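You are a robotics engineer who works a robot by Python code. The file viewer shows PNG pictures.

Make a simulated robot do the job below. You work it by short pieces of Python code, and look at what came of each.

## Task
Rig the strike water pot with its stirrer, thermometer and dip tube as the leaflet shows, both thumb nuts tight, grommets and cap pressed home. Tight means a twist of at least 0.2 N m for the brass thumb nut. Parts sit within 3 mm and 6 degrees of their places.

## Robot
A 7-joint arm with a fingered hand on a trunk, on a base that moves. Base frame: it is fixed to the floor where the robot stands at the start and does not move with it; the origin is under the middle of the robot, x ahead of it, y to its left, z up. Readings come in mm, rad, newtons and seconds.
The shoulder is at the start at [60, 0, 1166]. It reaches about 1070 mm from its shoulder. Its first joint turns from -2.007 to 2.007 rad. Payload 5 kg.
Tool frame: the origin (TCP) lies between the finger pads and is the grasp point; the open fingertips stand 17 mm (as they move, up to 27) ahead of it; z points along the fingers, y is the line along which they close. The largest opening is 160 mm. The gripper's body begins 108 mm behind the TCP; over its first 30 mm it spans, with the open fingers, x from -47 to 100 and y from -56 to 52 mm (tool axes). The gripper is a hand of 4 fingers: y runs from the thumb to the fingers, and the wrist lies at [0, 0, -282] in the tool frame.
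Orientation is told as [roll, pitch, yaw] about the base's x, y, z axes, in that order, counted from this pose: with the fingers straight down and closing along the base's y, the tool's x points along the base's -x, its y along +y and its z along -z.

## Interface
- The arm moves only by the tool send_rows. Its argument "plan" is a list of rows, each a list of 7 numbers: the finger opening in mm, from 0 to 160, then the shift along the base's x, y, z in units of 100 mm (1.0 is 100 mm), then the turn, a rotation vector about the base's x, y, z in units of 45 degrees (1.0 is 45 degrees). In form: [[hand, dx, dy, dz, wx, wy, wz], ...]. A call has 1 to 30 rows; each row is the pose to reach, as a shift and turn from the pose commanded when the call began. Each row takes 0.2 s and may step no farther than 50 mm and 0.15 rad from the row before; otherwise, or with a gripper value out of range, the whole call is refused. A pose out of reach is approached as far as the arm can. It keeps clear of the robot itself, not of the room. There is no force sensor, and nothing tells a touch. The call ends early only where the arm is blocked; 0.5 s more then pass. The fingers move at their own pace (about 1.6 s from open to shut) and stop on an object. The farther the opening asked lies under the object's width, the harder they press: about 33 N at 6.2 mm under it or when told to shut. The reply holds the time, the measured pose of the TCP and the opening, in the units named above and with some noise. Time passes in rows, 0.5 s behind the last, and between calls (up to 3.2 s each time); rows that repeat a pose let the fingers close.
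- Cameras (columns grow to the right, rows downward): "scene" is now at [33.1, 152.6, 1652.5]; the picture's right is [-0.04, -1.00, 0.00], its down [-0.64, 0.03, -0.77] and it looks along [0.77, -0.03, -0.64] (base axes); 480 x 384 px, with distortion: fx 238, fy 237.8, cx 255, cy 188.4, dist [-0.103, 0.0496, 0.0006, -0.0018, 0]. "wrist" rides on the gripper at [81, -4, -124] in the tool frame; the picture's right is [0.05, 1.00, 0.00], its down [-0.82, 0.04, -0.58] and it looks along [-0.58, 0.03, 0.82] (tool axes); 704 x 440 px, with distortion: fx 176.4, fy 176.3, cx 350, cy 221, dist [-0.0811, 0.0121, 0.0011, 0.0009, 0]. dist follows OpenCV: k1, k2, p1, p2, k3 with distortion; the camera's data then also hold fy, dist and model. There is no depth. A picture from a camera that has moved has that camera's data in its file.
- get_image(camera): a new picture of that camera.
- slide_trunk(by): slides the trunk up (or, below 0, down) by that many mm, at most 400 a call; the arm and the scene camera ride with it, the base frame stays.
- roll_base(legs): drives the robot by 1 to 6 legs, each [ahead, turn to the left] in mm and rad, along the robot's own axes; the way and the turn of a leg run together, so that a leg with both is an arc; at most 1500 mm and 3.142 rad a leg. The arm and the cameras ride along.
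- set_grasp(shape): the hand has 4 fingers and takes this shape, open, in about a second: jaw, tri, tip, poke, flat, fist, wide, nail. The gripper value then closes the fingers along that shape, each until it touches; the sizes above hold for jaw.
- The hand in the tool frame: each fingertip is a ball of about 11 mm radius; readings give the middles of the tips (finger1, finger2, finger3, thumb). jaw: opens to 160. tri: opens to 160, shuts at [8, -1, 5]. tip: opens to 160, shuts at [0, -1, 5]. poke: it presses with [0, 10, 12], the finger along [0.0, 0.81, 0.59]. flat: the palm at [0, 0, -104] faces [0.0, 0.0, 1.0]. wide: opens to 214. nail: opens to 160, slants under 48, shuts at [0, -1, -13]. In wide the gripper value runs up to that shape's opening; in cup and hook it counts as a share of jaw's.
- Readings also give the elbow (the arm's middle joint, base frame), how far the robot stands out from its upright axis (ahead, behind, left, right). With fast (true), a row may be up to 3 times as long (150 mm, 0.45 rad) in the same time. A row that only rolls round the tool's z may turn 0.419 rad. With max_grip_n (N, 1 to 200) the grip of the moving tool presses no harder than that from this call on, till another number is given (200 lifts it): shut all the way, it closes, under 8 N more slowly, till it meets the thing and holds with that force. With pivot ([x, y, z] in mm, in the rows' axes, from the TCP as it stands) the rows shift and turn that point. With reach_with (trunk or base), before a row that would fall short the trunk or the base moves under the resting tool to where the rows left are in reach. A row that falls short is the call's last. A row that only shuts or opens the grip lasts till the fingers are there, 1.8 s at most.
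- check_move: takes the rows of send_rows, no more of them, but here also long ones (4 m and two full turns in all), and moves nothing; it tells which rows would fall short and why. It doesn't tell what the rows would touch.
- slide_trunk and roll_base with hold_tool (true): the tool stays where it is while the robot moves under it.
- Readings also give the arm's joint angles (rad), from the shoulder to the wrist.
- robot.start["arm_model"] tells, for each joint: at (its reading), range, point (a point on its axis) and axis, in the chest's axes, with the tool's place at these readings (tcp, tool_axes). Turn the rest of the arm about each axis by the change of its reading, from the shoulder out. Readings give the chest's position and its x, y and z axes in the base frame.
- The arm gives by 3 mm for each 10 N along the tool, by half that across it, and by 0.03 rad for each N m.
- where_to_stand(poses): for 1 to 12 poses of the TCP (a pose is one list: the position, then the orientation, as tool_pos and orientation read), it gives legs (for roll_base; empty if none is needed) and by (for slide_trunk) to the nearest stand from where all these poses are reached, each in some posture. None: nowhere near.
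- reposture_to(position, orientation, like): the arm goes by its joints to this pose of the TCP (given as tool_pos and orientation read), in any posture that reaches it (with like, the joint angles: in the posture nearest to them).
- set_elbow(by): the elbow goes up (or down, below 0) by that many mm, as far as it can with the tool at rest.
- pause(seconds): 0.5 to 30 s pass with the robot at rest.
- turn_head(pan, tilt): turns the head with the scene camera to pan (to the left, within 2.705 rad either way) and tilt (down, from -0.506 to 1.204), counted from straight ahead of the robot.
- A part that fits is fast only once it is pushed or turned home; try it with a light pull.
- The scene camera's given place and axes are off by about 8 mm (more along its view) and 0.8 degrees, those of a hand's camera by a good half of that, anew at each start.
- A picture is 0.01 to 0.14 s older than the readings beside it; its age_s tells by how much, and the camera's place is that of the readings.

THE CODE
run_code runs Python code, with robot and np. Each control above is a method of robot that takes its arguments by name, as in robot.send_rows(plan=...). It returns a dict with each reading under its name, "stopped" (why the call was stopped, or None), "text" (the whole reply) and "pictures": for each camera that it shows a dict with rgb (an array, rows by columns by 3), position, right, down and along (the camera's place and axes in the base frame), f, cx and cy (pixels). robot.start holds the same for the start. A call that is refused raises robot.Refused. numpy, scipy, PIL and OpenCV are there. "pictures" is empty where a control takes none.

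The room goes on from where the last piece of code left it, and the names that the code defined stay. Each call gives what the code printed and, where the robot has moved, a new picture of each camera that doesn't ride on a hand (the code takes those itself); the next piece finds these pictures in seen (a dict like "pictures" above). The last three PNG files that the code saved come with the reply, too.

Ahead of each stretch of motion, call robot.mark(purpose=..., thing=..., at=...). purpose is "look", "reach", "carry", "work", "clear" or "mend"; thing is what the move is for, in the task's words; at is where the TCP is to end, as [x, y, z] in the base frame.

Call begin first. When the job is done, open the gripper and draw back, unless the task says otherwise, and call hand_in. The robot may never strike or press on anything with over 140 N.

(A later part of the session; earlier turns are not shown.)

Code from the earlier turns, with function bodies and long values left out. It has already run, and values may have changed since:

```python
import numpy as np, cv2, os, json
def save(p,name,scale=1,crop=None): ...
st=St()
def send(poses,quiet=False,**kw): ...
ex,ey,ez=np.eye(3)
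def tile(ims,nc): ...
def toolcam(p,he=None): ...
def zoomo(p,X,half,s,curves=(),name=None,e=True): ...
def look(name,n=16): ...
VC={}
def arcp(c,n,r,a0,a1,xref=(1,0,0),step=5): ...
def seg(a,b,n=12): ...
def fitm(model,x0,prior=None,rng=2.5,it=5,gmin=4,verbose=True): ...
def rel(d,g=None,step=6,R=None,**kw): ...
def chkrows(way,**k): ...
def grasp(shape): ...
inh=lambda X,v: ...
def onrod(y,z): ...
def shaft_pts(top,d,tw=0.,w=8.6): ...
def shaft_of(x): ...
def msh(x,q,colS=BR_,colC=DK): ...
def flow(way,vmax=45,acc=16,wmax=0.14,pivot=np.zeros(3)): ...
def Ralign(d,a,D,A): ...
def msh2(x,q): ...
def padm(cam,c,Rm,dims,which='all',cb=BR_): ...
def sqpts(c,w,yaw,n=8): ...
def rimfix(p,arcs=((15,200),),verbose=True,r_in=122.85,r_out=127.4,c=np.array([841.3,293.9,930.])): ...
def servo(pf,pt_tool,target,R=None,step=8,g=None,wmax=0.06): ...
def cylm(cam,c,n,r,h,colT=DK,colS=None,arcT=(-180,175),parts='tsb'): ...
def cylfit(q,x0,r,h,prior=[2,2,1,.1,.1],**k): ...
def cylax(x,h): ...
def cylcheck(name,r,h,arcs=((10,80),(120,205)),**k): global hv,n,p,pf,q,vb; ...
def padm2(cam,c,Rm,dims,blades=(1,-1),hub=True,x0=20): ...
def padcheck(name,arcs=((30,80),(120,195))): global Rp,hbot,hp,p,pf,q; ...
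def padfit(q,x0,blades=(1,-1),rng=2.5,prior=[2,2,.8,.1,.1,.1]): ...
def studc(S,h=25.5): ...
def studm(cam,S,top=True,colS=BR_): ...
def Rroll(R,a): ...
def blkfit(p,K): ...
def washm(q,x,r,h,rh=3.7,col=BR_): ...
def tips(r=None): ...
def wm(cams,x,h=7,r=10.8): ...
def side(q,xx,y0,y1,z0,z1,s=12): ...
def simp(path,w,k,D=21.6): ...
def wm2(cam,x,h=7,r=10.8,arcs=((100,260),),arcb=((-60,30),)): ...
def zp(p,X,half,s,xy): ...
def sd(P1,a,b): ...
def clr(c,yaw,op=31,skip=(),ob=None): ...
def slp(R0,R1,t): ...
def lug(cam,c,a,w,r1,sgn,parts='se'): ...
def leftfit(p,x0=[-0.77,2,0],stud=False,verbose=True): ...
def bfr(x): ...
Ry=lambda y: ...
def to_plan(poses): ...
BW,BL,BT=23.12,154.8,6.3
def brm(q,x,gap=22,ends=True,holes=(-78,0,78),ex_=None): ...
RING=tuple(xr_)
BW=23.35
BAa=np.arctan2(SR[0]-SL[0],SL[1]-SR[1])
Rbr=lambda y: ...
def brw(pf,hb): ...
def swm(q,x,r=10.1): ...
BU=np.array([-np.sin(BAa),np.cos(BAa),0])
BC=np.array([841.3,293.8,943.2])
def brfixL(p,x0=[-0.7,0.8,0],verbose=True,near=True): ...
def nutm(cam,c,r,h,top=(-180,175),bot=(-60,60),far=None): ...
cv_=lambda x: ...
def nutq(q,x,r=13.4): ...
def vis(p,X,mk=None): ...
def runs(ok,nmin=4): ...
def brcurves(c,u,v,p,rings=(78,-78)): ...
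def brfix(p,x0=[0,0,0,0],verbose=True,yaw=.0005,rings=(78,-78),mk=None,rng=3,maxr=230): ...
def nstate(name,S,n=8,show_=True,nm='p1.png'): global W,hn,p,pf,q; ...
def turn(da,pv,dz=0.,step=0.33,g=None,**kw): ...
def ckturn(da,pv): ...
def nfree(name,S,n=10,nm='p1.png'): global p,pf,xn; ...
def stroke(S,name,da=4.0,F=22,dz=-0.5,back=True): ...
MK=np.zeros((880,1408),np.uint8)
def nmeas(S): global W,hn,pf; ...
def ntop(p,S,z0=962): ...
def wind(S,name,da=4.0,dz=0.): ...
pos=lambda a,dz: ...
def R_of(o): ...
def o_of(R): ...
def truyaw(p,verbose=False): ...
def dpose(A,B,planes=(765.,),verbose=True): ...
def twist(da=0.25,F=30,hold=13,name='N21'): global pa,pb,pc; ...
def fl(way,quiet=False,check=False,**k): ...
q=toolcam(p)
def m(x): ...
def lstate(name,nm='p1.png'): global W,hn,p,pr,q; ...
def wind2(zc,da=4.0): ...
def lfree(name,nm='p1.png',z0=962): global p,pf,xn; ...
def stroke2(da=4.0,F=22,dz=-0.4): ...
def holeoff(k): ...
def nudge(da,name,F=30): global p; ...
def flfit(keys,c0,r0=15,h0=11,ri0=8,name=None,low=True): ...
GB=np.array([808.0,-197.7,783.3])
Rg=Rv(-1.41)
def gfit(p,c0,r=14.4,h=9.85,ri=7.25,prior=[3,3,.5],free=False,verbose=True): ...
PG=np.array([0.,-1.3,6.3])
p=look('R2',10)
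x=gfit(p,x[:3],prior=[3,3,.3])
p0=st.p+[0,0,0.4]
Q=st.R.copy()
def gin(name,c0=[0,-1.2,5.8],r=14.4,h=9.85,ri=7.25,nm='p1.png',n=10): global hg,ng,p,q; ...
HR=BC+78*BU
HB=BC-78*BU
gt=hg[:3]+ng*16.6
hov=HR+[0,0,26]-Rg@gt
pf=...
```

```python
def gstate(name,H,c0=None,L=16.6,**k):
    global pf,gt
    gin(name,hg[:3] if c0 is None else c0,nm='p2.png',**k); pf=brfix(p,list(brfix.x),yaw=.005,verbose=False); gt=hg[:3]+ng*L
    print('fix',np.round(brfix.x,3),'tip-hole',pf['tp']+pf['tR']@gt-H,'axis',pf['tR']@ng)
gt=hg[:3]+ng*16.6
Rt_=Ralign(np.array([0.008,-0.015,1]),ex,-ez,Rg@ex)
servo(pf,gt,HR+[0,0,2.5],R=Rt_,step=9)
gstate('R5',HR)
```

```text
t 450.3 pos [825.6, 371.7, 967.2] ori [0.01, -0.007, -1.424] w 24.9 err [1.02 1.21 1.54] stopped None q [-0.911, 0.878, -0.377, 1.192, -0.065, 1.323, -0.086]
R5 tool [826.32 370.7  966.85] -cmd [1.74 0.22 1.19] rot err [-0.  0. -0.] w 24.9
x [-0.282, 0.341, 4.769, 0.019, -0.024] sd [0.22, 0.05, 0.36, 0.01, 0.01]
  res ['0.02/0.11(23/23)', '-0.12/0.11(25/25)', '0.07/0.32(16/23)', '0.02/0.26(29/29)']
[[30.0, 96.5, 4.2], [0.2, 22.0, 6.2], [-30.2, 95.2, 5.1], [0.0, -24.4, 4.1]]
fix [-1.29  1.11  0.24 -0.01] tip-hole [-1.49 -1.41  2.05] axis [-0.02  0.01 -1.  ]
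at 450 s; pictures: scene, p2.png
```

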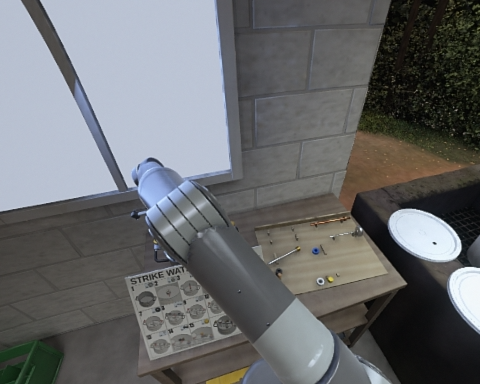

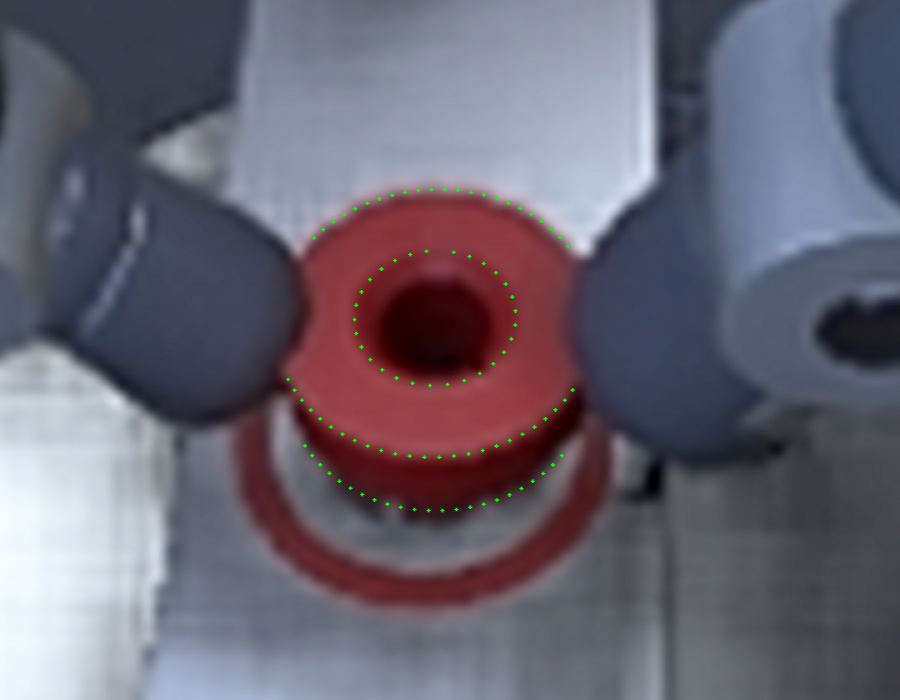

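```python
p4=brfix(VC['R4'],[-0.85,1.05,1.05,-0.008],yaw=.005,verbose=False); bx=brfix.x
def mh(x):
    c=HR+[x[0],x[1],0]; xr=p4['position']-c
    return [(p4,arcp(c,ez,x[2],-100,100,xr,8),None,c),(p4,arcp(c,ez,RING[0],-110,110,xr,8),None,c),(p4,arcp(c,ez,RING[1],-110,110,xr,8),None,c)]
xh=fitm(mh,[0,0,10.1],[1,1,1]); print(RING)
def mh2(x):
    c=HR+[x[0],x[1],0]; xr=pf['position']-c
    return [(pf,arcp(c,ez,RING[0],-60,60,xr,6),None,c),(pf,arcp(c,ez,RING[1],-75,75,xr,6),None,c)]
xh2=fitm(mh2,[0,0],[1,1])
```

```text
x [0.068, 0.051, 10.08] sd [0.04, 0.06, 0.07]
  res ['-0.03/0.18(26/26)', '-0.00/0.11(28/28)', '0.05/0.17(28/28)']
(np.float64(15.091832522676178), np.float64(18.76276548564385))
x [-0.163, 0.081] sd [0.06, 0.05]
  res ['-0.12/0.12(21/21)', '0.01/0.12(26/26)']
at 450 s; pictures: none, as the robot has not moved
```

```python
p0=st.p+[1.3,1.3,-1.0]; Q=st.R.copy()
send([(p0,Q,0),(p0+[0,0,-2],Q,0),(p0+[0,0,-4.2],Q,0)])
gstate('R6',HR)
```

```text
t 451.2 pos [826.1, 373.3, 962.3] ori [0.01, -0.007, -1.424] w 23.5 err [0.22 1.51 1.84] stopped None q [-0.913, 0.885, -0.375, 1.19, -0.061, 1.314, -0.082]
R6 tool [826.48 372.96 962.47] -cmd [0.6  1.18 2.01] rot err [-0.  0. -0.] w 23.5
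x [-0.851, 0.293, 4.862, -0.018, -0.033] sd [0.18, 0.05, 0.32, 0.01, 0.01]
  res ['0.04/0.11(23/23)', '-0.09/0.12(25/25)', '0.06/0.15(23/23)', '-0.05/0.32(29/29)']
[[30.0, 96.5, 4.2], [-0.8, 19.9, 5.0], [-30.2, 95.2, 5.1], [0.4, -21.4, 3.7]]
fix [-1.    1.36  1.88 -0.01] tip-hole [-1.61 -0.6  -4.05] axis [-0.02 -0.03 -1.  ]
at 451 s; pictures: scene, p2.png
```

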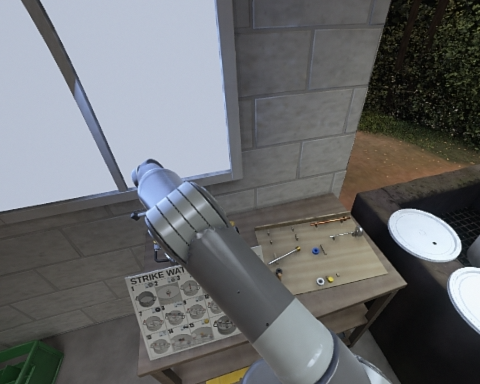

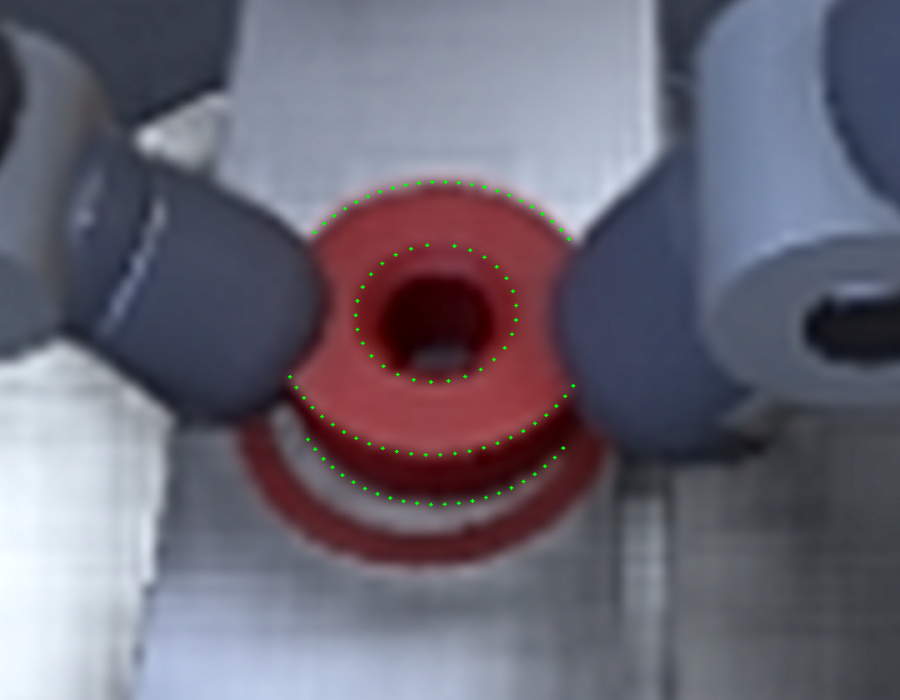

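```python
p0=st.p.copy()
send([(p0+[1.2,0.3,-0.8],Q,0),(p0+[1.5,0.3,-2.2],Q,0)])
gstate('R7',HR); mh2_=fitm(mh2,[0,0],[1,1])
```

```text
t 452.1 pos [827.4, 373.5, 960.9] ori [0.01, -0.007, -1.424] w 22.7 err [0.02 1.41 2.64] stopped None q [-0.909, 0.892, -0.374, 1.182, -0.061, 1.318, -0.082]
R7 tool [827.81 373.08 961.47] -cmd [0.43 1.   3.21] rot err [ 0.  0. -0.] w 22.7
x [-2.294, -2.024, 7.119, -0.03, 0.199] sd [0.2, 0.06, 0.34, 0.01, 0.01]
  res ['0.07/0.12(21/23)', '-0.03/0.27(21/25)', '0.01/0.16(23/23)', '0.15/0.40(29/29)']
[[30.0, 96.5, 4.2], [0.5, 19.3, 5.0], [-30.2, 95.2, 5.1], [0.4, -21.4, 3.7]]
fix [-1.11  0.34  2.08 -0.01] tip-hole [ 1.51 -0.85 -7.17] axis [ 0.21 -0.01 -0.98]
x [-0.273, 1.073] sd [0.08, 0.05]
  res ['-0.10/0.12(13/21)', '0.07/0.18(24/26)']
at 452 s; pictures: scene, p2.png
```

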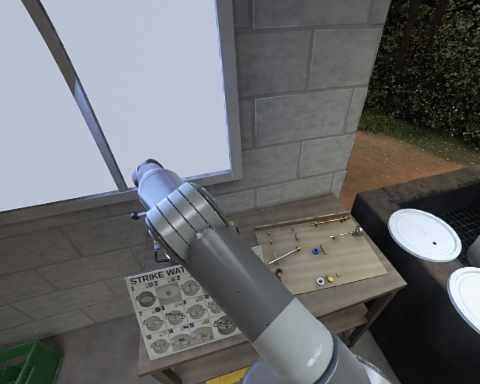

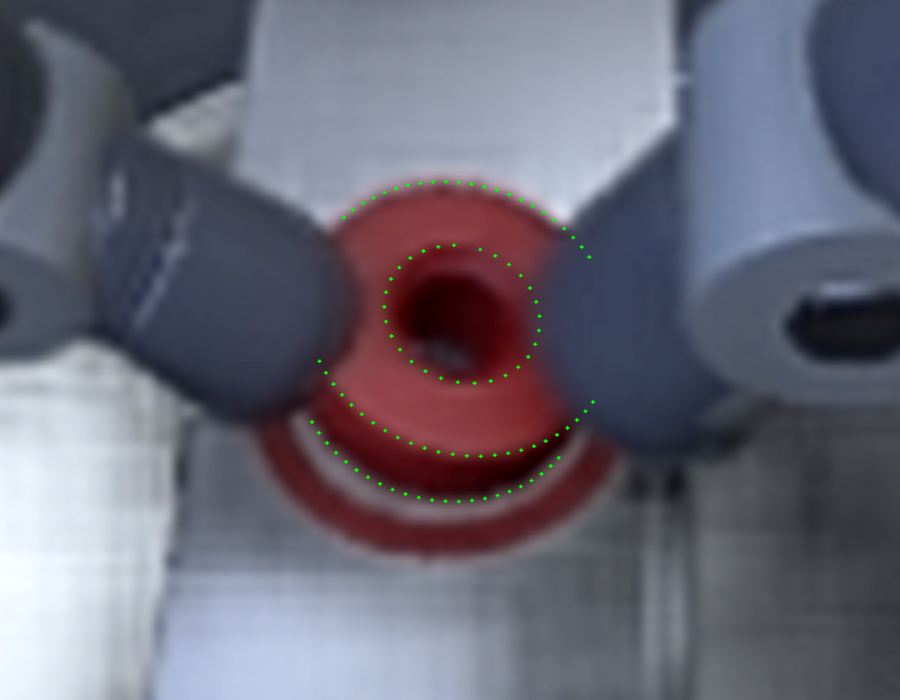

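```python
robot.mark(purpose='work',thing='red grommet, press it home',at=[828,372,972])
p0=st.p.copy(); Q=st.R.copy()
send([(p0+[0,0,1],Q,38),(p0+[0,0,4],Rg,38),(p0+[0.5,0,13],Rg,38),(p0+[1,0,21],Rg,38)])
p=look('R8',10); pf=brfix(p,list(brfix.x),yaw=.005)
x=gfit(pf,HR+[0,0,12],free=True,prior=[3,3,3]); print(x[:3]-HR); zoomo(pf,HR+[0,0,10],(45,35),10,curves=fitm.X,name='p1.png')
```

```text
t 453.6 pos [829.3, 373.7, 980.6] ori [0.004, -0.003, -1.407] w 39.4 err [0.92 1.61 1.34] stopped None q [-0.897, 0.878, -0.37, 1.152, -0.087, 1.374, -0.119]
R8 tool [830.21 372.47 980.27] -cmd [1.83 0.39 1.01] rot err [-0. -0.  0.] w 39.4
x [-1.438, 0.686, 2.669, -0.006] sd [0.04, 0.06, 0.13, 0.0]
  res ['0.56/0.19(11/11)', '-0.53/0.21(13/13)', '0.29/0.71(25/36)', '0.26/0.43(26/36)', '0.03/0.24(10/10)', '0.12/0.26(10/11)', '-0.06/0.16(30/30)', '0.08/0.31(10/11)', '-0.07/0.15(25/25)']
x [828.866, 370.085, 950.068, -0.015, 0.043] sd [0.07, 0.2, 0.41, 0.01, 0.01]
  res ['-0.06/0.30(54/60)', '0.16/0.27(29/30)', '0.11/0.15(22/24)']
[ 0.22 -0.68  6.87]
at 454 s; pictures: scene, p1.png
```

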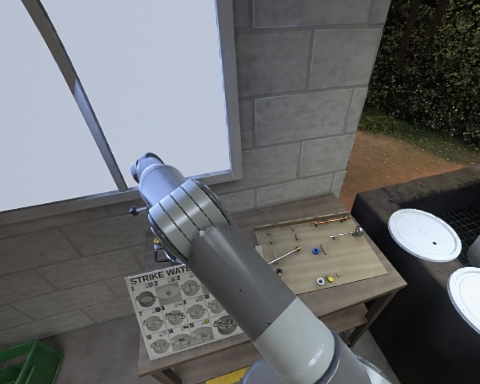

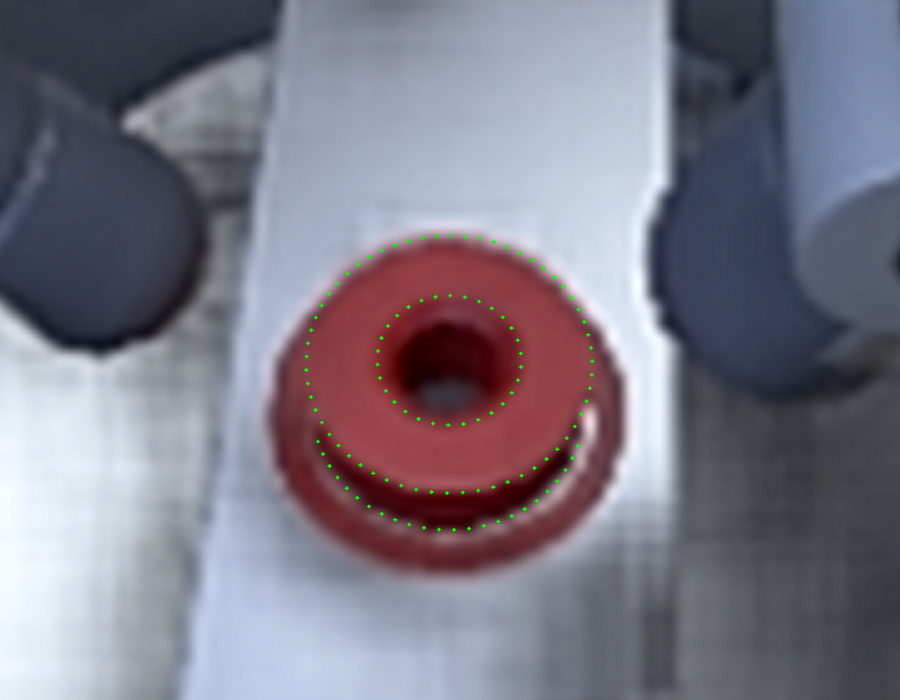

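```python
def gseat(p,s,r=14.4,h=9.85,ri=7.25,ring=True,name='p1.png',h0=10.,tops=(-180,174),inner=True):
    """joint fit of the bridge and a grommet standing at s along it"""
    def frame(x):
        a=BAa+x[3]; return BC+x[:3],np.array([-np.sin(a),np.cos(a),0]),np.array([np.cos(a),np.sin(a),0])
    def cur(x):
        c,u,v=frame(x); o=[]
        for sg in(1,-1):
            o+=[(seg(c+u*a0+v*BW*sg,c+u*a1+v*BW*sg,int((a1-a0)/4)),c) for a0,a1 in((-125,-100),(-100,100),(100,122))]
        o+=[(seg(c+u*BL*sg+v*20,c+u*BL*sg-v*20,10),c) for sg in(1,-1)]
        cc=c+u*s; xr=p['position']-cc
        if ring: o+=[(arcp(cc,ez,RING[1],-95,95,xr,6),cc)]
        g=cc+ez*x[4]+[x[5],x[6],0]; n=np.array([x[7],x[8],1.]); n/=np.linalg.norm(n)
        o+=[(arcp(g,n,r,-75,75,xr,6),g),(arcp(g,n,r,125,235,xr,6),g),(arcp(g-n*h,n,r,-60,60,xr,6),g)]
        if inner: o+=[(arcp(g,n,ri,-180,168,xr,12),g)]
        return o
    x0=np.array([-1,1,0.6,-0.008,h0,0,0,0,0.])
    sel=[runs(vis(p,X)&(np.linalg.norm(X-p['tp'],axis=1)<200)) for X,_ in cur(x0)]
    m=lambda x:[(p,X[q_],None,c) for (X,c),ss in zip(cur(x),sel) for q_ in ss]
    x=fitm(m,x0,[2,2,.6,.002,3,.3,.3,.03,.03],rng=3,it=7)
    c,u,v=frame(x); gseat.top=c+u*s+ez*x[4]+[x[5],x[6],0]
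    zoomo(p,gseat.top,(45,35),10,curves=fitm.X,name=name); print('top over bridge %.2f'%x[4],'in hand',inh(gseat.top,p))
    return x
xs=gseat(p,78)
```

```text
x [-1.35, 0.736, 1.339, -0.006, 9.897, -0.028, -0.05, -0.019, 0.057] sd [0.04, 0.07, 0.21, 0.0, 0.69, 0.14, 0.28, 0.02, 0.01]
  res ['0.08/0.20(4/4)', '-0.19/0.17(33/33)', '0.43/0.29(4/5)', '-0.03/0.21(5/5)', '-0.12/0.13(4/4)', '-0.21/0.17(26/26)', '0.03/0.40(5/5)', '-0.22/0.42(5/5)', '0.18/0.26(10/10)', '-0.08/0.11(22/22)', '-0.05/0.15(11/11)', '0.05/0.13(20/20)']
top over bridge 9.90 in hand [-0.41 -2.71 25.83]
at 454 s; pictures: p1.png
```

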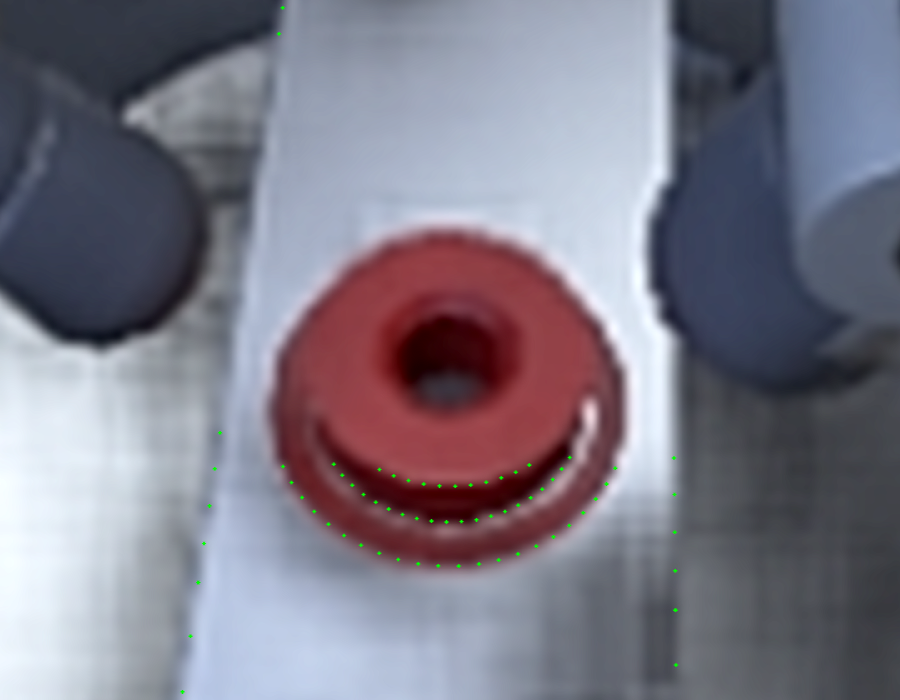

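```python
p0=st.p+st.R@np.array([-0.4,-1.4,0]); Q=st.R.copy(); pr0=p0.copy()
send([(p0,Q,3)]*2+[(p0+[0,0,-d],Q,3) for d in(3,7,11,14,17,18,18)],max_grip_n=30)
print(st.last['fingertips']); p=look('R9',6); zoomo(toolcam(p),np.array([0,-1,15.]),(45,35),10,name='p1.png')
```

```text
t 455.9 pos [828.5, 373.3, 970.4] ori [0.003, 0.001, -1.406] w 5.7 err [1.44 1.83 9.14] stopped None q [-0.894, 0.888, -0.361, 1.162, -0.073, 1.346, -0.112]
[[29.6, 118.0, -8.6], [0.5, 15.5, 6.0], [-30.2, 118.4, -8.3], [0.2, -13.1, 4.0]]
R9 tool [829.33 373.2  969.95] -cmd [2.27 1.74 8.69] rot err [ 0. -0.  0.] w 5.7
at 456 s; pictures: scene, p1.png
```

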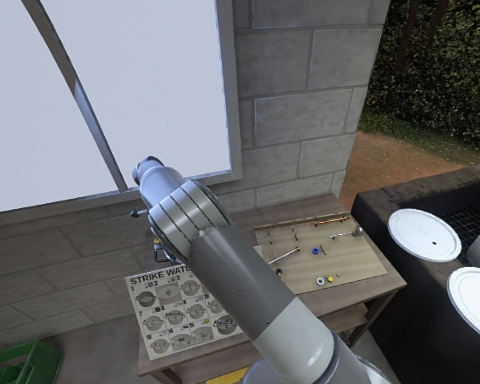

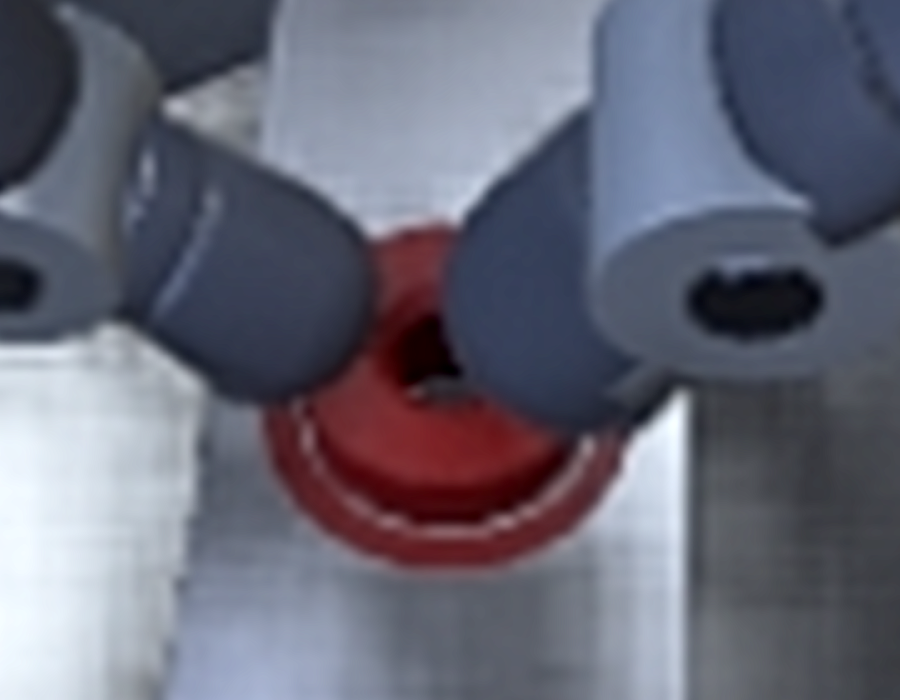

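```python
p0=st.p.copy()
send([(p0+[0,0,-d],Q,3) for d in(2,4,4)]); print(st.last['fingertips'])
send([(p0+[0,0,5],Q,3),(p0+[0,0,13],Q,38),(pr0,Q,38)])
p=look('R10',12)
MK0=MK.copy()
def gseat(p,s,r=14.4,h=9.85,ri=7.25,ring=True,name='p1.png',h0=10.,inner=True,far=(135,225)):
    def frame(x):
        a=BAa+x[3]; return BC+x[:3],np.array([-np.sin(a),np.cos(a),0]),np.array([np.cos(a),np.sin(a),0])
    def cur(x):
        c,u,v=frame(x); o=[]
        for sg in(1,-1):
            o+=[(seg(c+u*a0+v*BW*sg,c+u*a1+v*BW*sg,int((a1-a0)/4)),c,1) for a0,a1 in((-125,-100),(-100,100),(100,122))]
        o+=[(seg(c+u*BL*sg+v*20,c+u*BL*sg-v*20,10),c,1) for sg in(1,-1)]
        cc=c+u*s; xr=p['position']-cc
        if ring: o+=[(arcp(cc,ez,RING[1],-85,85,xr,6),cc,0)]
        g=cc+ez*x[4]+[x[5],x[6],0]; n=np.array([x[7],x[8],1.]); n/=np.linalg.norm(n)
        o+=[(arcp(g,n,r,-65,65,xr,6),g,0),(arcp(g,n,r,*far,xr,6),g,0),(arcp(g-n*h,n,r,-60,60,xr,6),g,0)]
        if inner: o+=[(arcp(g,n,ri,-180,168,xr,12),g,0)]
        return o
    x0=np.array([-1,1,0.6,-0.008,h0,0,0,0,0.])
    sel=[runs(vis(p,X)&(np.linalg.norm(X-p['tp'],axis=1)<200)) if k else [slice(None)] for X,_,k in cur(x0)]
    m=lambda x:[(p,X[q_],None,c) for (X,c,k),ss in zip(cur(x),sel) for q_ in ss]
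    x=fitm(m,x0,[2,2,.6,.002,3,.1,.1,.01,.01],rng=3,it=7)
    c,u,v=frame(x); gseat.top=c+u*s+ez*x[4]+[x[5],x[6],0]
    im=zoomo(p,gseat.top,(40,35),9,name=name); print('top over bridge %.2f'%x[4],'in hand',inh(gseat.top,p))
    return x,im
a=gseat(VC['R8'],78)[1]; b=gseat(p,78)[1]; save(tile([a,b],2),'p1.png')
```

```text
t 456.6 pos [828.5, 373.3, 970.4] ori [0.003, 0.001, -1.406] w 6.0 err [ 1.44  1.83 13.14] stopped None q [-0.894, 0.89, -0.361, 1.161, -0.072, 1.346, -0.11]
[[30.0, 99.9, 3.2], [0.5, 15.5, 6.0], [-29.6, 100.2, 2.5], [0.2, -13.1, 4.0]]
t 457.7 pos [826.8, 373.2, 981.0] ori [-0.001, -0.003, -1.406] w 36.7 err [-0.26  1.73  1.74] stopped None q [-0.895, 0.871, -0.361, 1.162, -0.087, 1.37, -0.117]
R10 tool [827.65 372.96 981.11] -cmd [0.58 1.49 1.85] rot err [-0.  0.  0.] w 36.7
x [-1.319, 0.678, 1.163, -0.006, 9.526, -0.033, -0.114, -0.004, 0.019] sd [0.04, 0.06, 0.2, 0.0, 0.25, 0.06, 0.09, 0.01, 0.01]
  res ['0.04/0.18(4/4)', '-0.20/0.16(33/33)', '0.44/0.29(4/5)', '-0.02/0.21(5/5)', '-0.13/0.13(4/4)', '-0.24/0.18(26/26)', '-0.03/0.40(5/5)', '-0.21/0.35(4/5)', '0.10/0.25(10/10)', '-0.10/0.14(29/29)', '-0.14/0.26(21/22)', '0.11/0.13(16/16)', '0.29/0.14(21/21)', '0.17/0.26(29/30)']
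top over bridge 9.53 in hand [-0.53 -2.69 26.38]
x [-1.223, 1.223, 2.271, -0.008, 8.878, 0.13, -0.122, -0.006, 0.014] sd [0.04, 0.06, 0.2, 0.0, 0.25, 0.06, 0.09, 0.01, 0.01]
  res ['-0.20/0.16(4/4)', '-0.32/0.19(33/33)', '0.30/0.17(5/5)', '0.01/0.15(5/5)', '-0.38/0.08(4/4)', '-0.21/0.08(31/31)', '0.41/0.44(4/4)', '0.68/0.65(5/5)', '0.13/0.18(10/10)', '-0.09/0.13(29/29)', '-0.17/0.24(21/22)', '0.18/0.08(16/16)', '0.37/0.13(21/21)', '0.06/0.32(30/30)']
top over bridge 8.88 in hand [-1.03  0.43 26.76]
at 458 s; pictures: scene, p1.png
```

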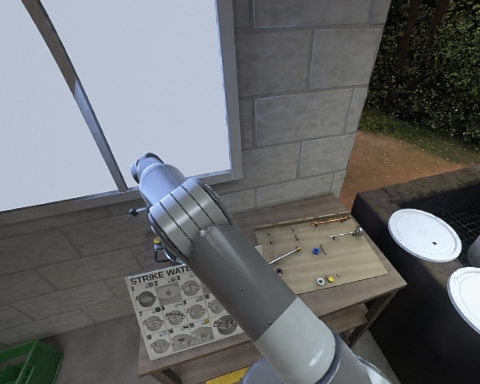

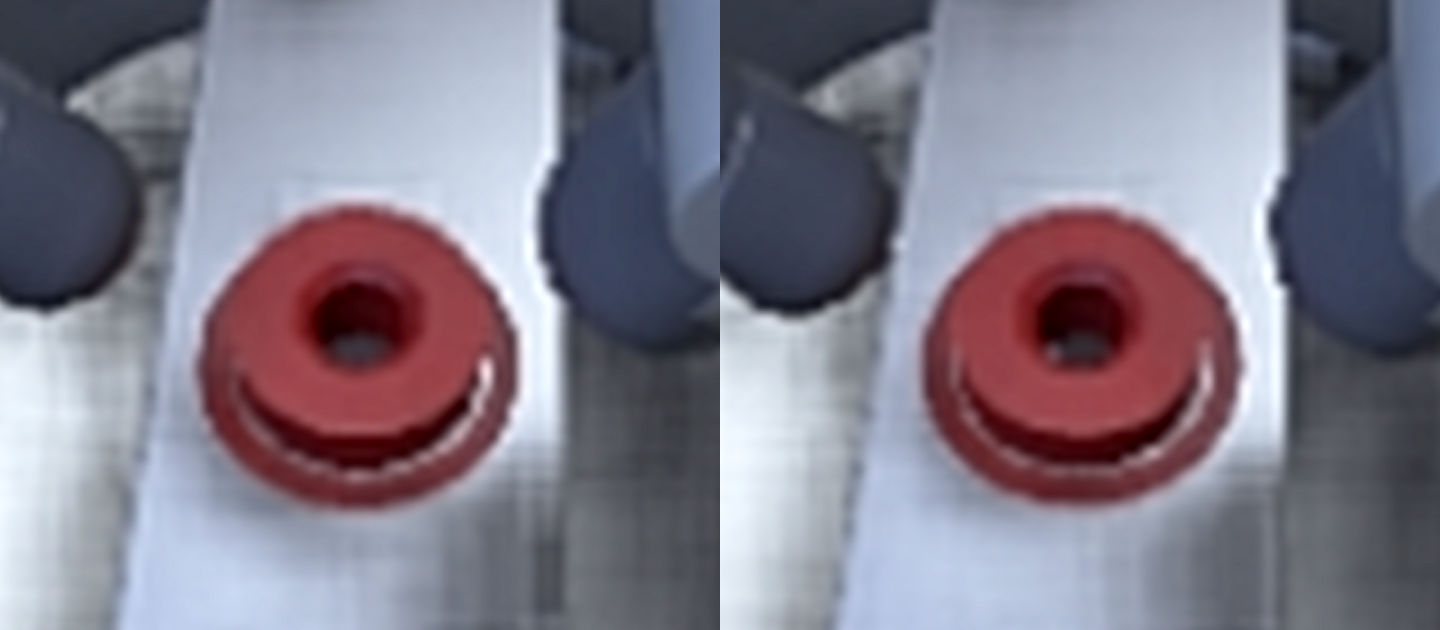

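```python
for yw in(-1.5,-1.41,-1.3): print(yw,clr(GB[:2],yw,42,skip=('gblue','nut1','w1')))
robot.mark(purpose='reach',thing='blue grommet',at=[809,-198,790])
hov=GB-Rg@PG+[-1.5,-1,24]
fl([(st.p+[3,-12,28],Rg,42),([845,230,1022],Rg,42),([840,20,985],Rg,42),(hov+[4,22,50],Rg,42),(hov,Rg,42)],vmax=48,check=True)
p=look('Bg1',12); x=gfit(p,GB); print(inh(x,p)); zoomo(p,x,(150,70),4,curves=fitm.X,name='p1.png')
```

```text
-1.5 [(np.float64(-0.9), 'i3-tube'), (np.float64(11.7), 'i1-cradle'), (np.float64(13.0), 'i1-rest')]
-1.41 [(np.float64(0.9), 'i3-tube'), (np.float64(1.7), 'i1-cradle'), (np.float64(5.3), 'i1-rest')]
-1.3 [(np.float64(-10.9), 'i1-cradle'), (np.float64(4.7), 'i1-rest'), (np.float64(11.7), 'i3-tube')]
t 461.5 pos [808.5, -199.8, 814.4] ori [-0.001, -0.001, -1.406] w 41.3 err [ 0.72 -1.31  0.8 ] stopped None q [-0.017, 0.881, -0.326, 1.663, 0.208, 0.775, -0.988]
Bg1 tool [ 808.79 -199.98  813.95] -cmd [ 1.   -1.49  0.35] rot err [-0.  0.  0.] w 41.3
x [808.791, -198.099, 783.439] sd [0.05, 0.14, 0.29]
  res ['-0.05/0.21(60/60)', '0.18/0.33(30/30)', '0.08/0.15(24/24)']
[ 1.88  0.37 30.51]
at 462 s; pictures: scene, p1.png
```

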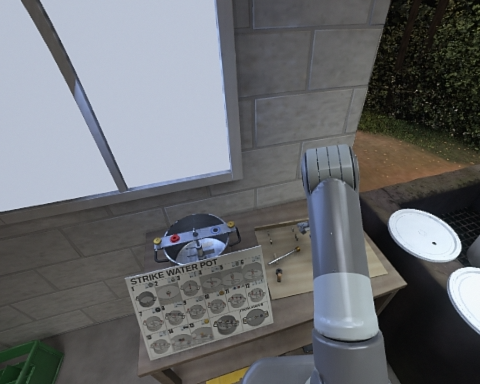

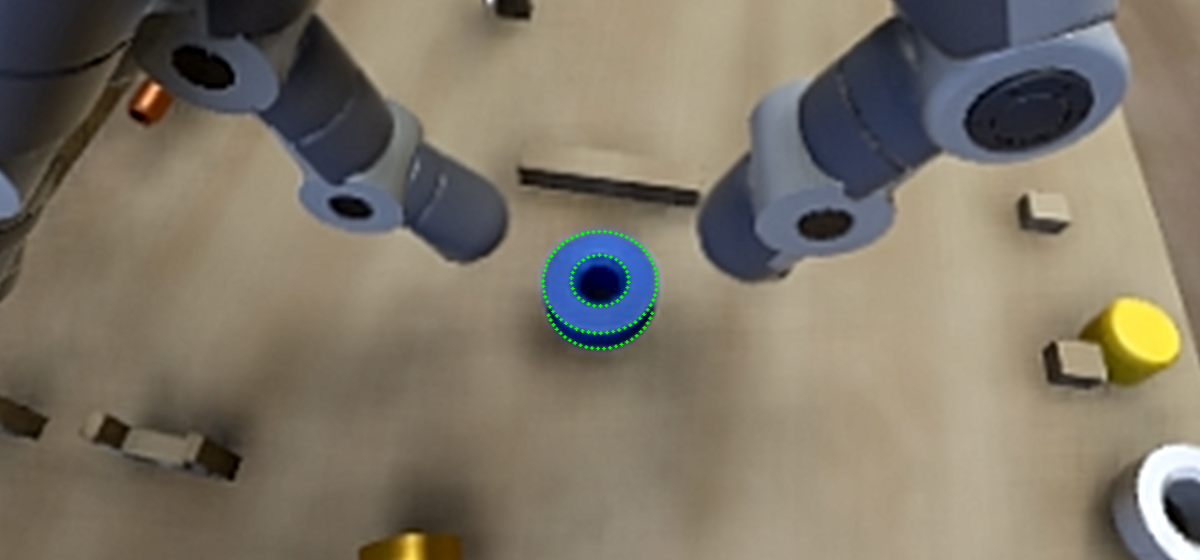

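```python
PG=np.array([0.,-1.0,5.8])
servo(p,PG,x[:3],step=10)
p=look('Bg2',10); x=gfit(p,x[:3],prior=[3,3,.3]); h_=inh(x,p); print(h_)
d=st.R@(h_-np.array([0,-1.0,5.3]))
assert np.linalg.norm(d)<3.5
robot.mark(purpose='carry',thing='blue grommet, to the blue ring',at=[854,217,963])
p0=st.p+d*0.8; Q=st.R.copy()
send([(p0,Q,0)]*5+[(p0+[0,0,d_],Q,0) for d_ in(3,9,18,27)],max_grip_n=12)
gin('Bg3',[0,-0.5,5.2])
```

```text
t 462.5 pos [809.7, -196.4, 790.8] ori [-0.001, -0.001, -1.406] w 41.3 err [0.91 0.04 1.92] stopped None q [-0.009, 0.925, -0.309, 1.649, 0.229, 0.737, -0.977]
Bg2 tool [ 810.57 -196.82  790.78] -cmd [ 1.79 -0.37  1.9 ] rot err [-0.  0.  0.] w 41.3
x [809.081, -197.491, 783.697] sd [0.04, 0.12, 0.2]
  res ['-0.02/0.18(59/60)', '0.01/0.40(29/30)', '-0.02/0.14(24/24)']
[-0.42 -1.57  7.08]
t 464.6 pos [809.3, -196.5, 816.7] ori [0.001, -0.003, -1.406] w 25.1 err [0.91 0.34 2.24] stopped None q [-0.019, 0.876, -0.321, 1.665, 0.201, 0.775, -0.976]
Bg3 tool [ 809.85 -196.8   816.38] -cmd [1.46 0.05 1.93] rot err [-0. -0.  0.] w 25.1
x [-0.628, -0.878, 4.962, 0.01, 0.016] sd [0.18, 0.06, 0.33, 0.01, 0.01]
  res ['0.04/0.28(21/23)', '-0.06/0.11(24/25)', '0.06/0.08(23/23)', '-0.02/0.40(20/29)']
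[[30.2, 100.6, 1.9], [0.0, 22.4, 5.6], [-30.2, 100.1, 2.7], [0.3, -25.1, 3.7]]
at 465 s; pictures: scene, p1.png
```

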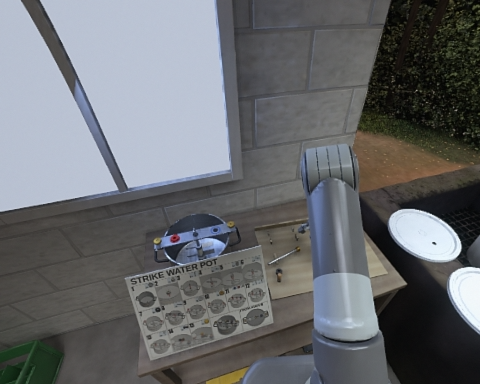

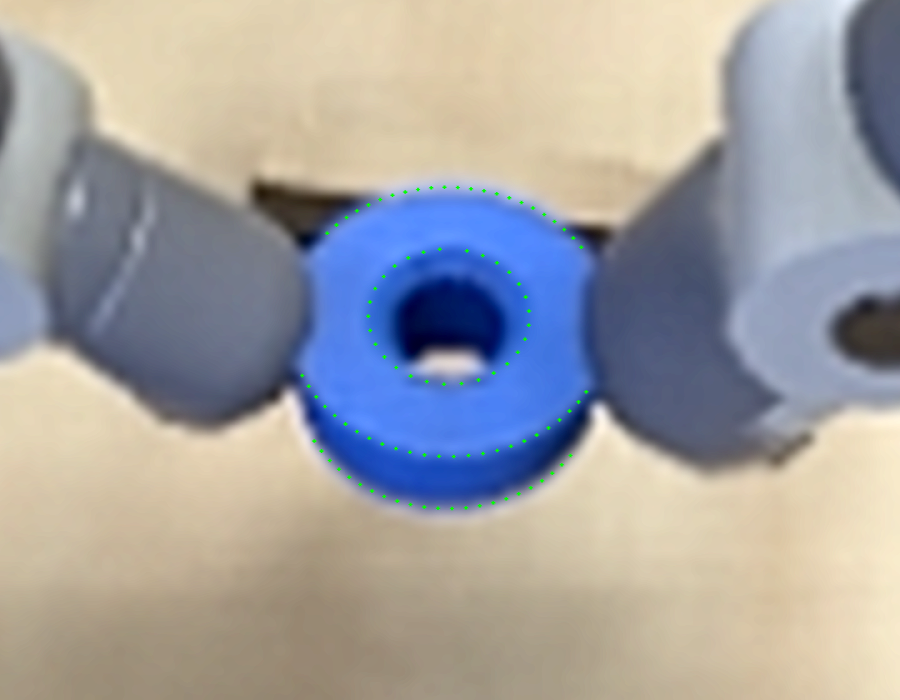

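```python
gt=hg[:3]+ng*16.6
hov=HB+[-2.5,-0.5,14]-Rg@gt
fl([(st.p+[8,25,75],Rg,None),([845,30,990],Rg,None),([853,140,1008],Rg,None),(hov+[0,-12,14],Rg,None),(hov,Rg,None)],vmax=48,check=True)
def hstate(name,s,L=16.6,near=(-62,62),**k):
    """in-hand fit of the part, and the view fixed on the bridge's edges and the ring's near side"""
    global pf,gt
    gin(name,hg[:3],nm='p2.png',**k); gt=hg[:3]+ng*L
    def frame(x):
        a=BAa+x[3]; return BC+x[:3],np.array([-np.sin(a),np.cos(a),0]),np.array([np.cos(a),np.sin(a),0])
    def cur(x):
        c,u,v=frame(x); o=[]
        for sg in(1,-1):
            o+=[(seg(c+u*a0+v*BW*sg,c+u*a1+v*BW*sg,int((a1-a0)/4)),c,1) for a0,a1 in((-125,-100),(-100,100),(100,122))]
        for s_ in(78,-78):
            cc=c+u*s_; xr=p['position']-cc
            if s_==s: o+=[(arcp(cc,ez,r_,*near,xr,6),cc,0) for r_ in RING]
            else: o+=[(arcp(cc,ez,RING[1],-80,80,xr,8),cc,1)]
        return o
    x0=np.array([-1,1,0.8,-0.008])
    sel=[runs(vis(p,X)&(np.linalg.norm(X-p['tp'],axis=1)<170)) if k_ else [slice(None)] for X,_,k_ in cur(x0)]
    m=lambda x:[(p,X[q_],None,c) for (X,c,k_),ss in zip(cur(x),sel) for q_ in ss]
    x=fitm(m,x0,[2,2,.5,.002],rng=3,it=7); c,u,v=frame(x); hstate.H=c+u*s
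    print('tip-hole',p['tp']+p['tR']@gt-hstate.H,'axis',p['tR']@ng)
    zoomo(p,hstate.H,(110,100),4,curves=fitm.X,name='p1.png')
hstate('Bg4',-78)
```

```text
t 467.6 pos [850.8, 216.8, 978.7] ori [-0.001, -0.003, -1.406] w 25.0 err [-1.18 -0.09 -0.06] stopped None q [-0.714, 0.74, -0.372, 1.414, -0.054, 1.229, -0.314]
Bg4 tool [851.59 216.67 978.87] -cmd [-0.39 -0.22  0.11] rot err [-0.  0.  0.] w 25.0
x [-0.695, -0.695, 5.122, 0.022, 0.014] sd [0.19, 0.05, 0.34, 0.01, 0.01]
  res ['0.08/0.13(23/23)', '-0.12/0.12(25/25)', '0.01/0.19(22/23)', '0.01/0.39(29/29)']
[[30.3, 98.6, 2.7], [0.4, 21.1, 6.4], [-29.3, 99.0, 3.3], [0.3, -25.1, 3.7]]
x [-1.082, 0.668, -0.373, -0.007] sd [0.03, 0.04, 0.09, 0.0]
  res ['-0.32/0.31(30/34)', '-0.17/0.21(33/33)', '-0.14/0.09(11/11)', '-0.08/0.14(21/21)', '-0.16/0.09(21/21)']
tip-hole [-1.19 -1.21 14.33] axis [ 0.01  0.02 -1.  ]
at 468 s; pictures: scene, p2.png, p1.png
```

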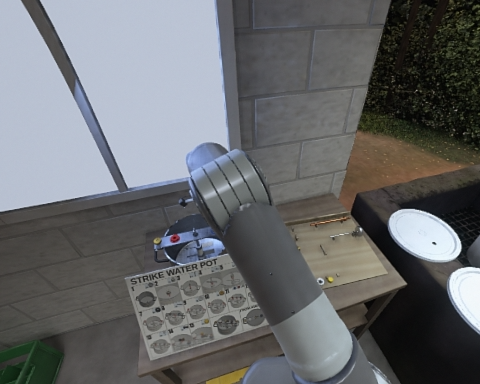

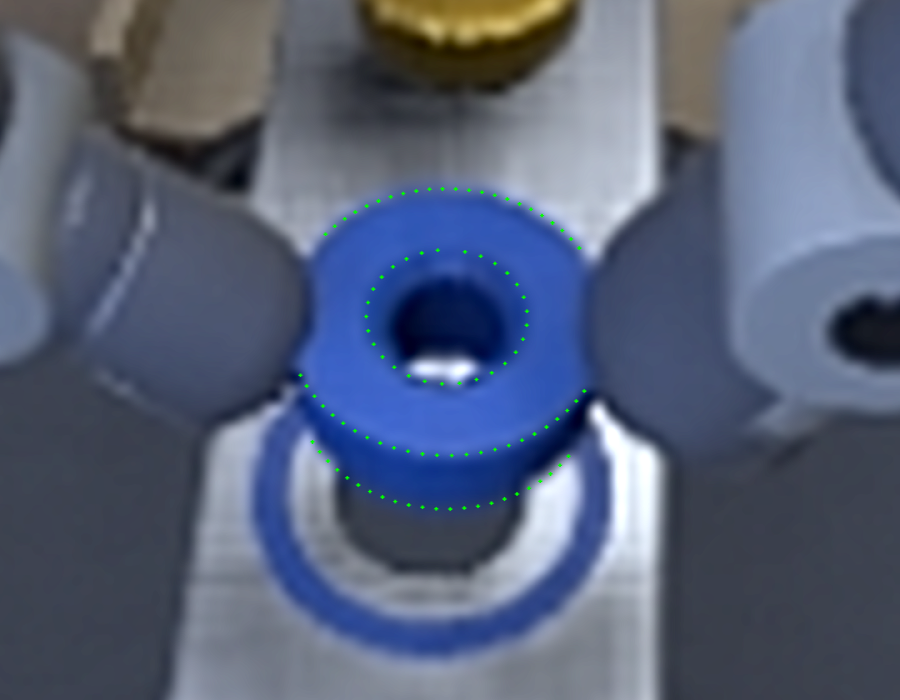

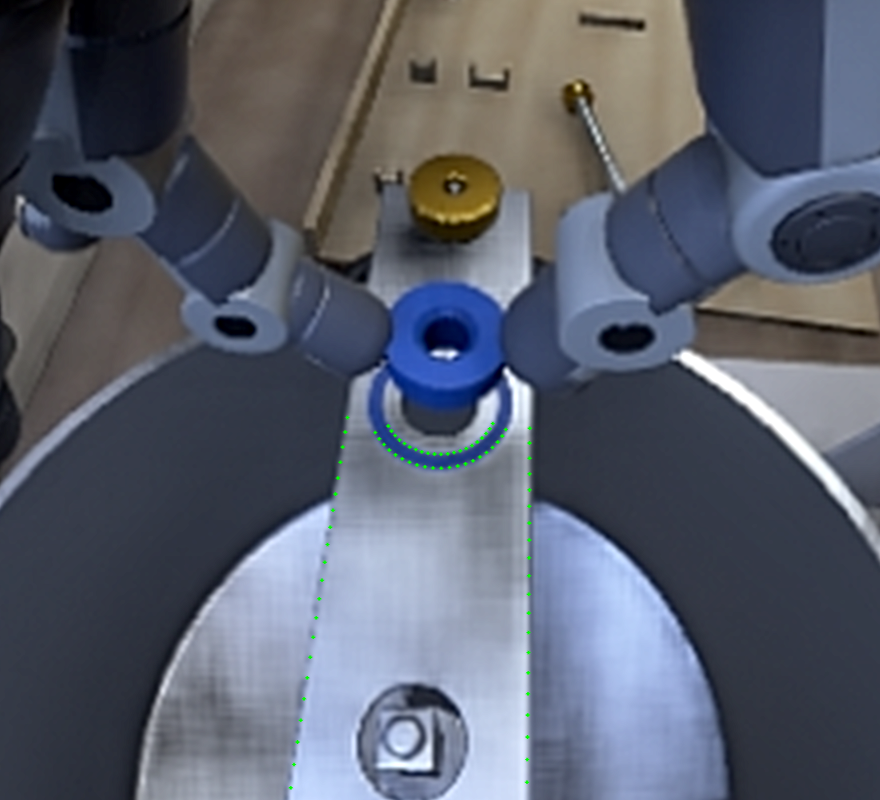

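```python
rel([1.1,1.0,-13.8],step=7); hstate('Bg5',-78)
```

```text
t 468.5 pos [853.2, 219.9, 966.3] ori [-0.001, -0.003, -1.406] w 25.0 err [0.12 2.01 1.34] stopped None q [-0.71, 0.759, -0.365, 1.415, -0.04, 1.203, -0.307]
Bg5 tool [853.02 218.2  965.68] -cmd [-0.07  0.31  0.72] rot err [-0.  0.  0.] w 25.0
x [-0.599, -0.709, 5.102, 0.019, 0.01] sd [0.19, 0.05, 0.33, 0.01, 0.01]
  res ['0.06/0.13(23/23)', '-0.07/0.09(25/25)', '0.05/0.20(23/23)', '-0.02/0.40(29/29)']
[[30.3, 98.6, 2.7], [0.4, 21.1, 6.4], [-29.3, 99.0, 3.3], [0.3, -25.1, 3.7]]
x [-0.766, 0.465, -0.276, -0.007] sd [0.03, 0.04, 0.09, 0.0]
  res ['-0.24/0.24(27/31)', '-0.21/0.27(30/31)', '-0.23/0.10(7/7)', '-0.08/0.14(21/21)', '-0.14/0.14(21/21)']
tip-hole [-0.15  0.57  1.06] axis [ 0.    0.02 -1.  ]
at 468 s; pictures: scene, p2.png, p1.png
```

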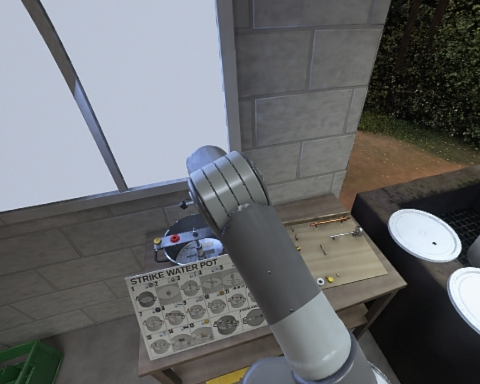

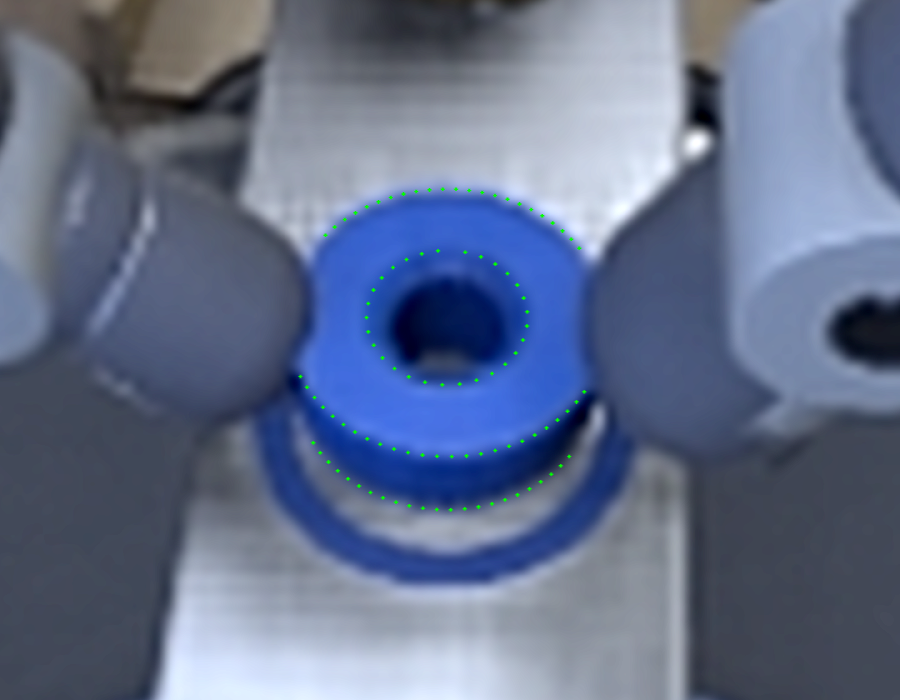

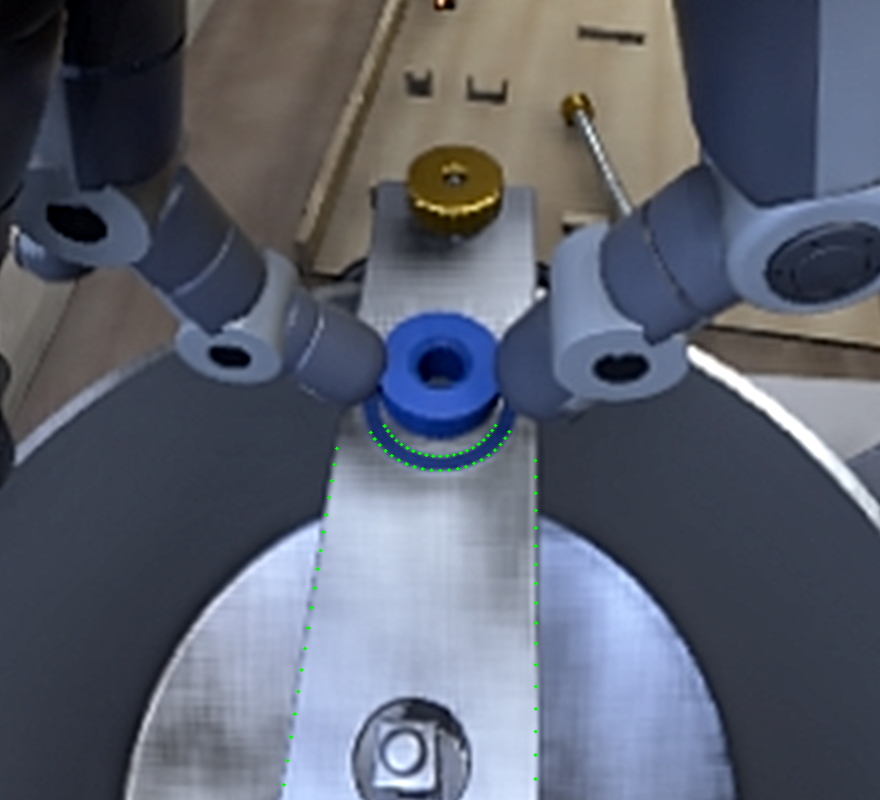

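```python
p0=st.p+[0,-0.5,0]; Q=st.R.copy()
send([(p0+[0,0,-2],Q,0),(p0+[0,0,-4],Q,0),(p0+[0,0,-4.2],Q,0),(p0+[0,0,-4.2],Q,38),(p0+[0,0,-1],Q,38),(p0+[0,0,7],Q,38),(p0+[0,0,13],Q,38)])
p=look('Bg6',12); xs,_=gseat(p,-78)
```

```text
t 470.8 pos [852.9, 219.2, 979.1] ori [-0.001, -0.001, -1.406] w 39.2 err [-0.18  1.81  1.14] stopped None q [-0.71, 0.744, -0.367, 1.403, -0.056, 1.232, -0.311]
Bg6 tool [853.94 218.26 979.36] -cmd [0.86 0.87 1.4 ] rot err [-0.  0.  0.] w 39.2
x [-0.873, 0.454, 1.344, -0.008, 10.369, 0.133, -0.122, -0.007, 0.01] sd [0.03, 0.09, 0.17, 0.0, 0.23, 0.06, 0.09, 0.01, 0.01]
  res ['-0.10/0.36(33/35)', '-0.08/0.17(34/34)', '0.54/0.46(5/10)', '-0.02/0.12(29/29)', '-0.20/0.19(20/22)', '0.14/0.07(16/16)', '0.27/0.12(21/21)', '0.17/0.27(29/30)']
top over bridge 10.37 in hand [-0.93 -1.48 24.45]
at 471 s; pictures: scene, p1.png
```

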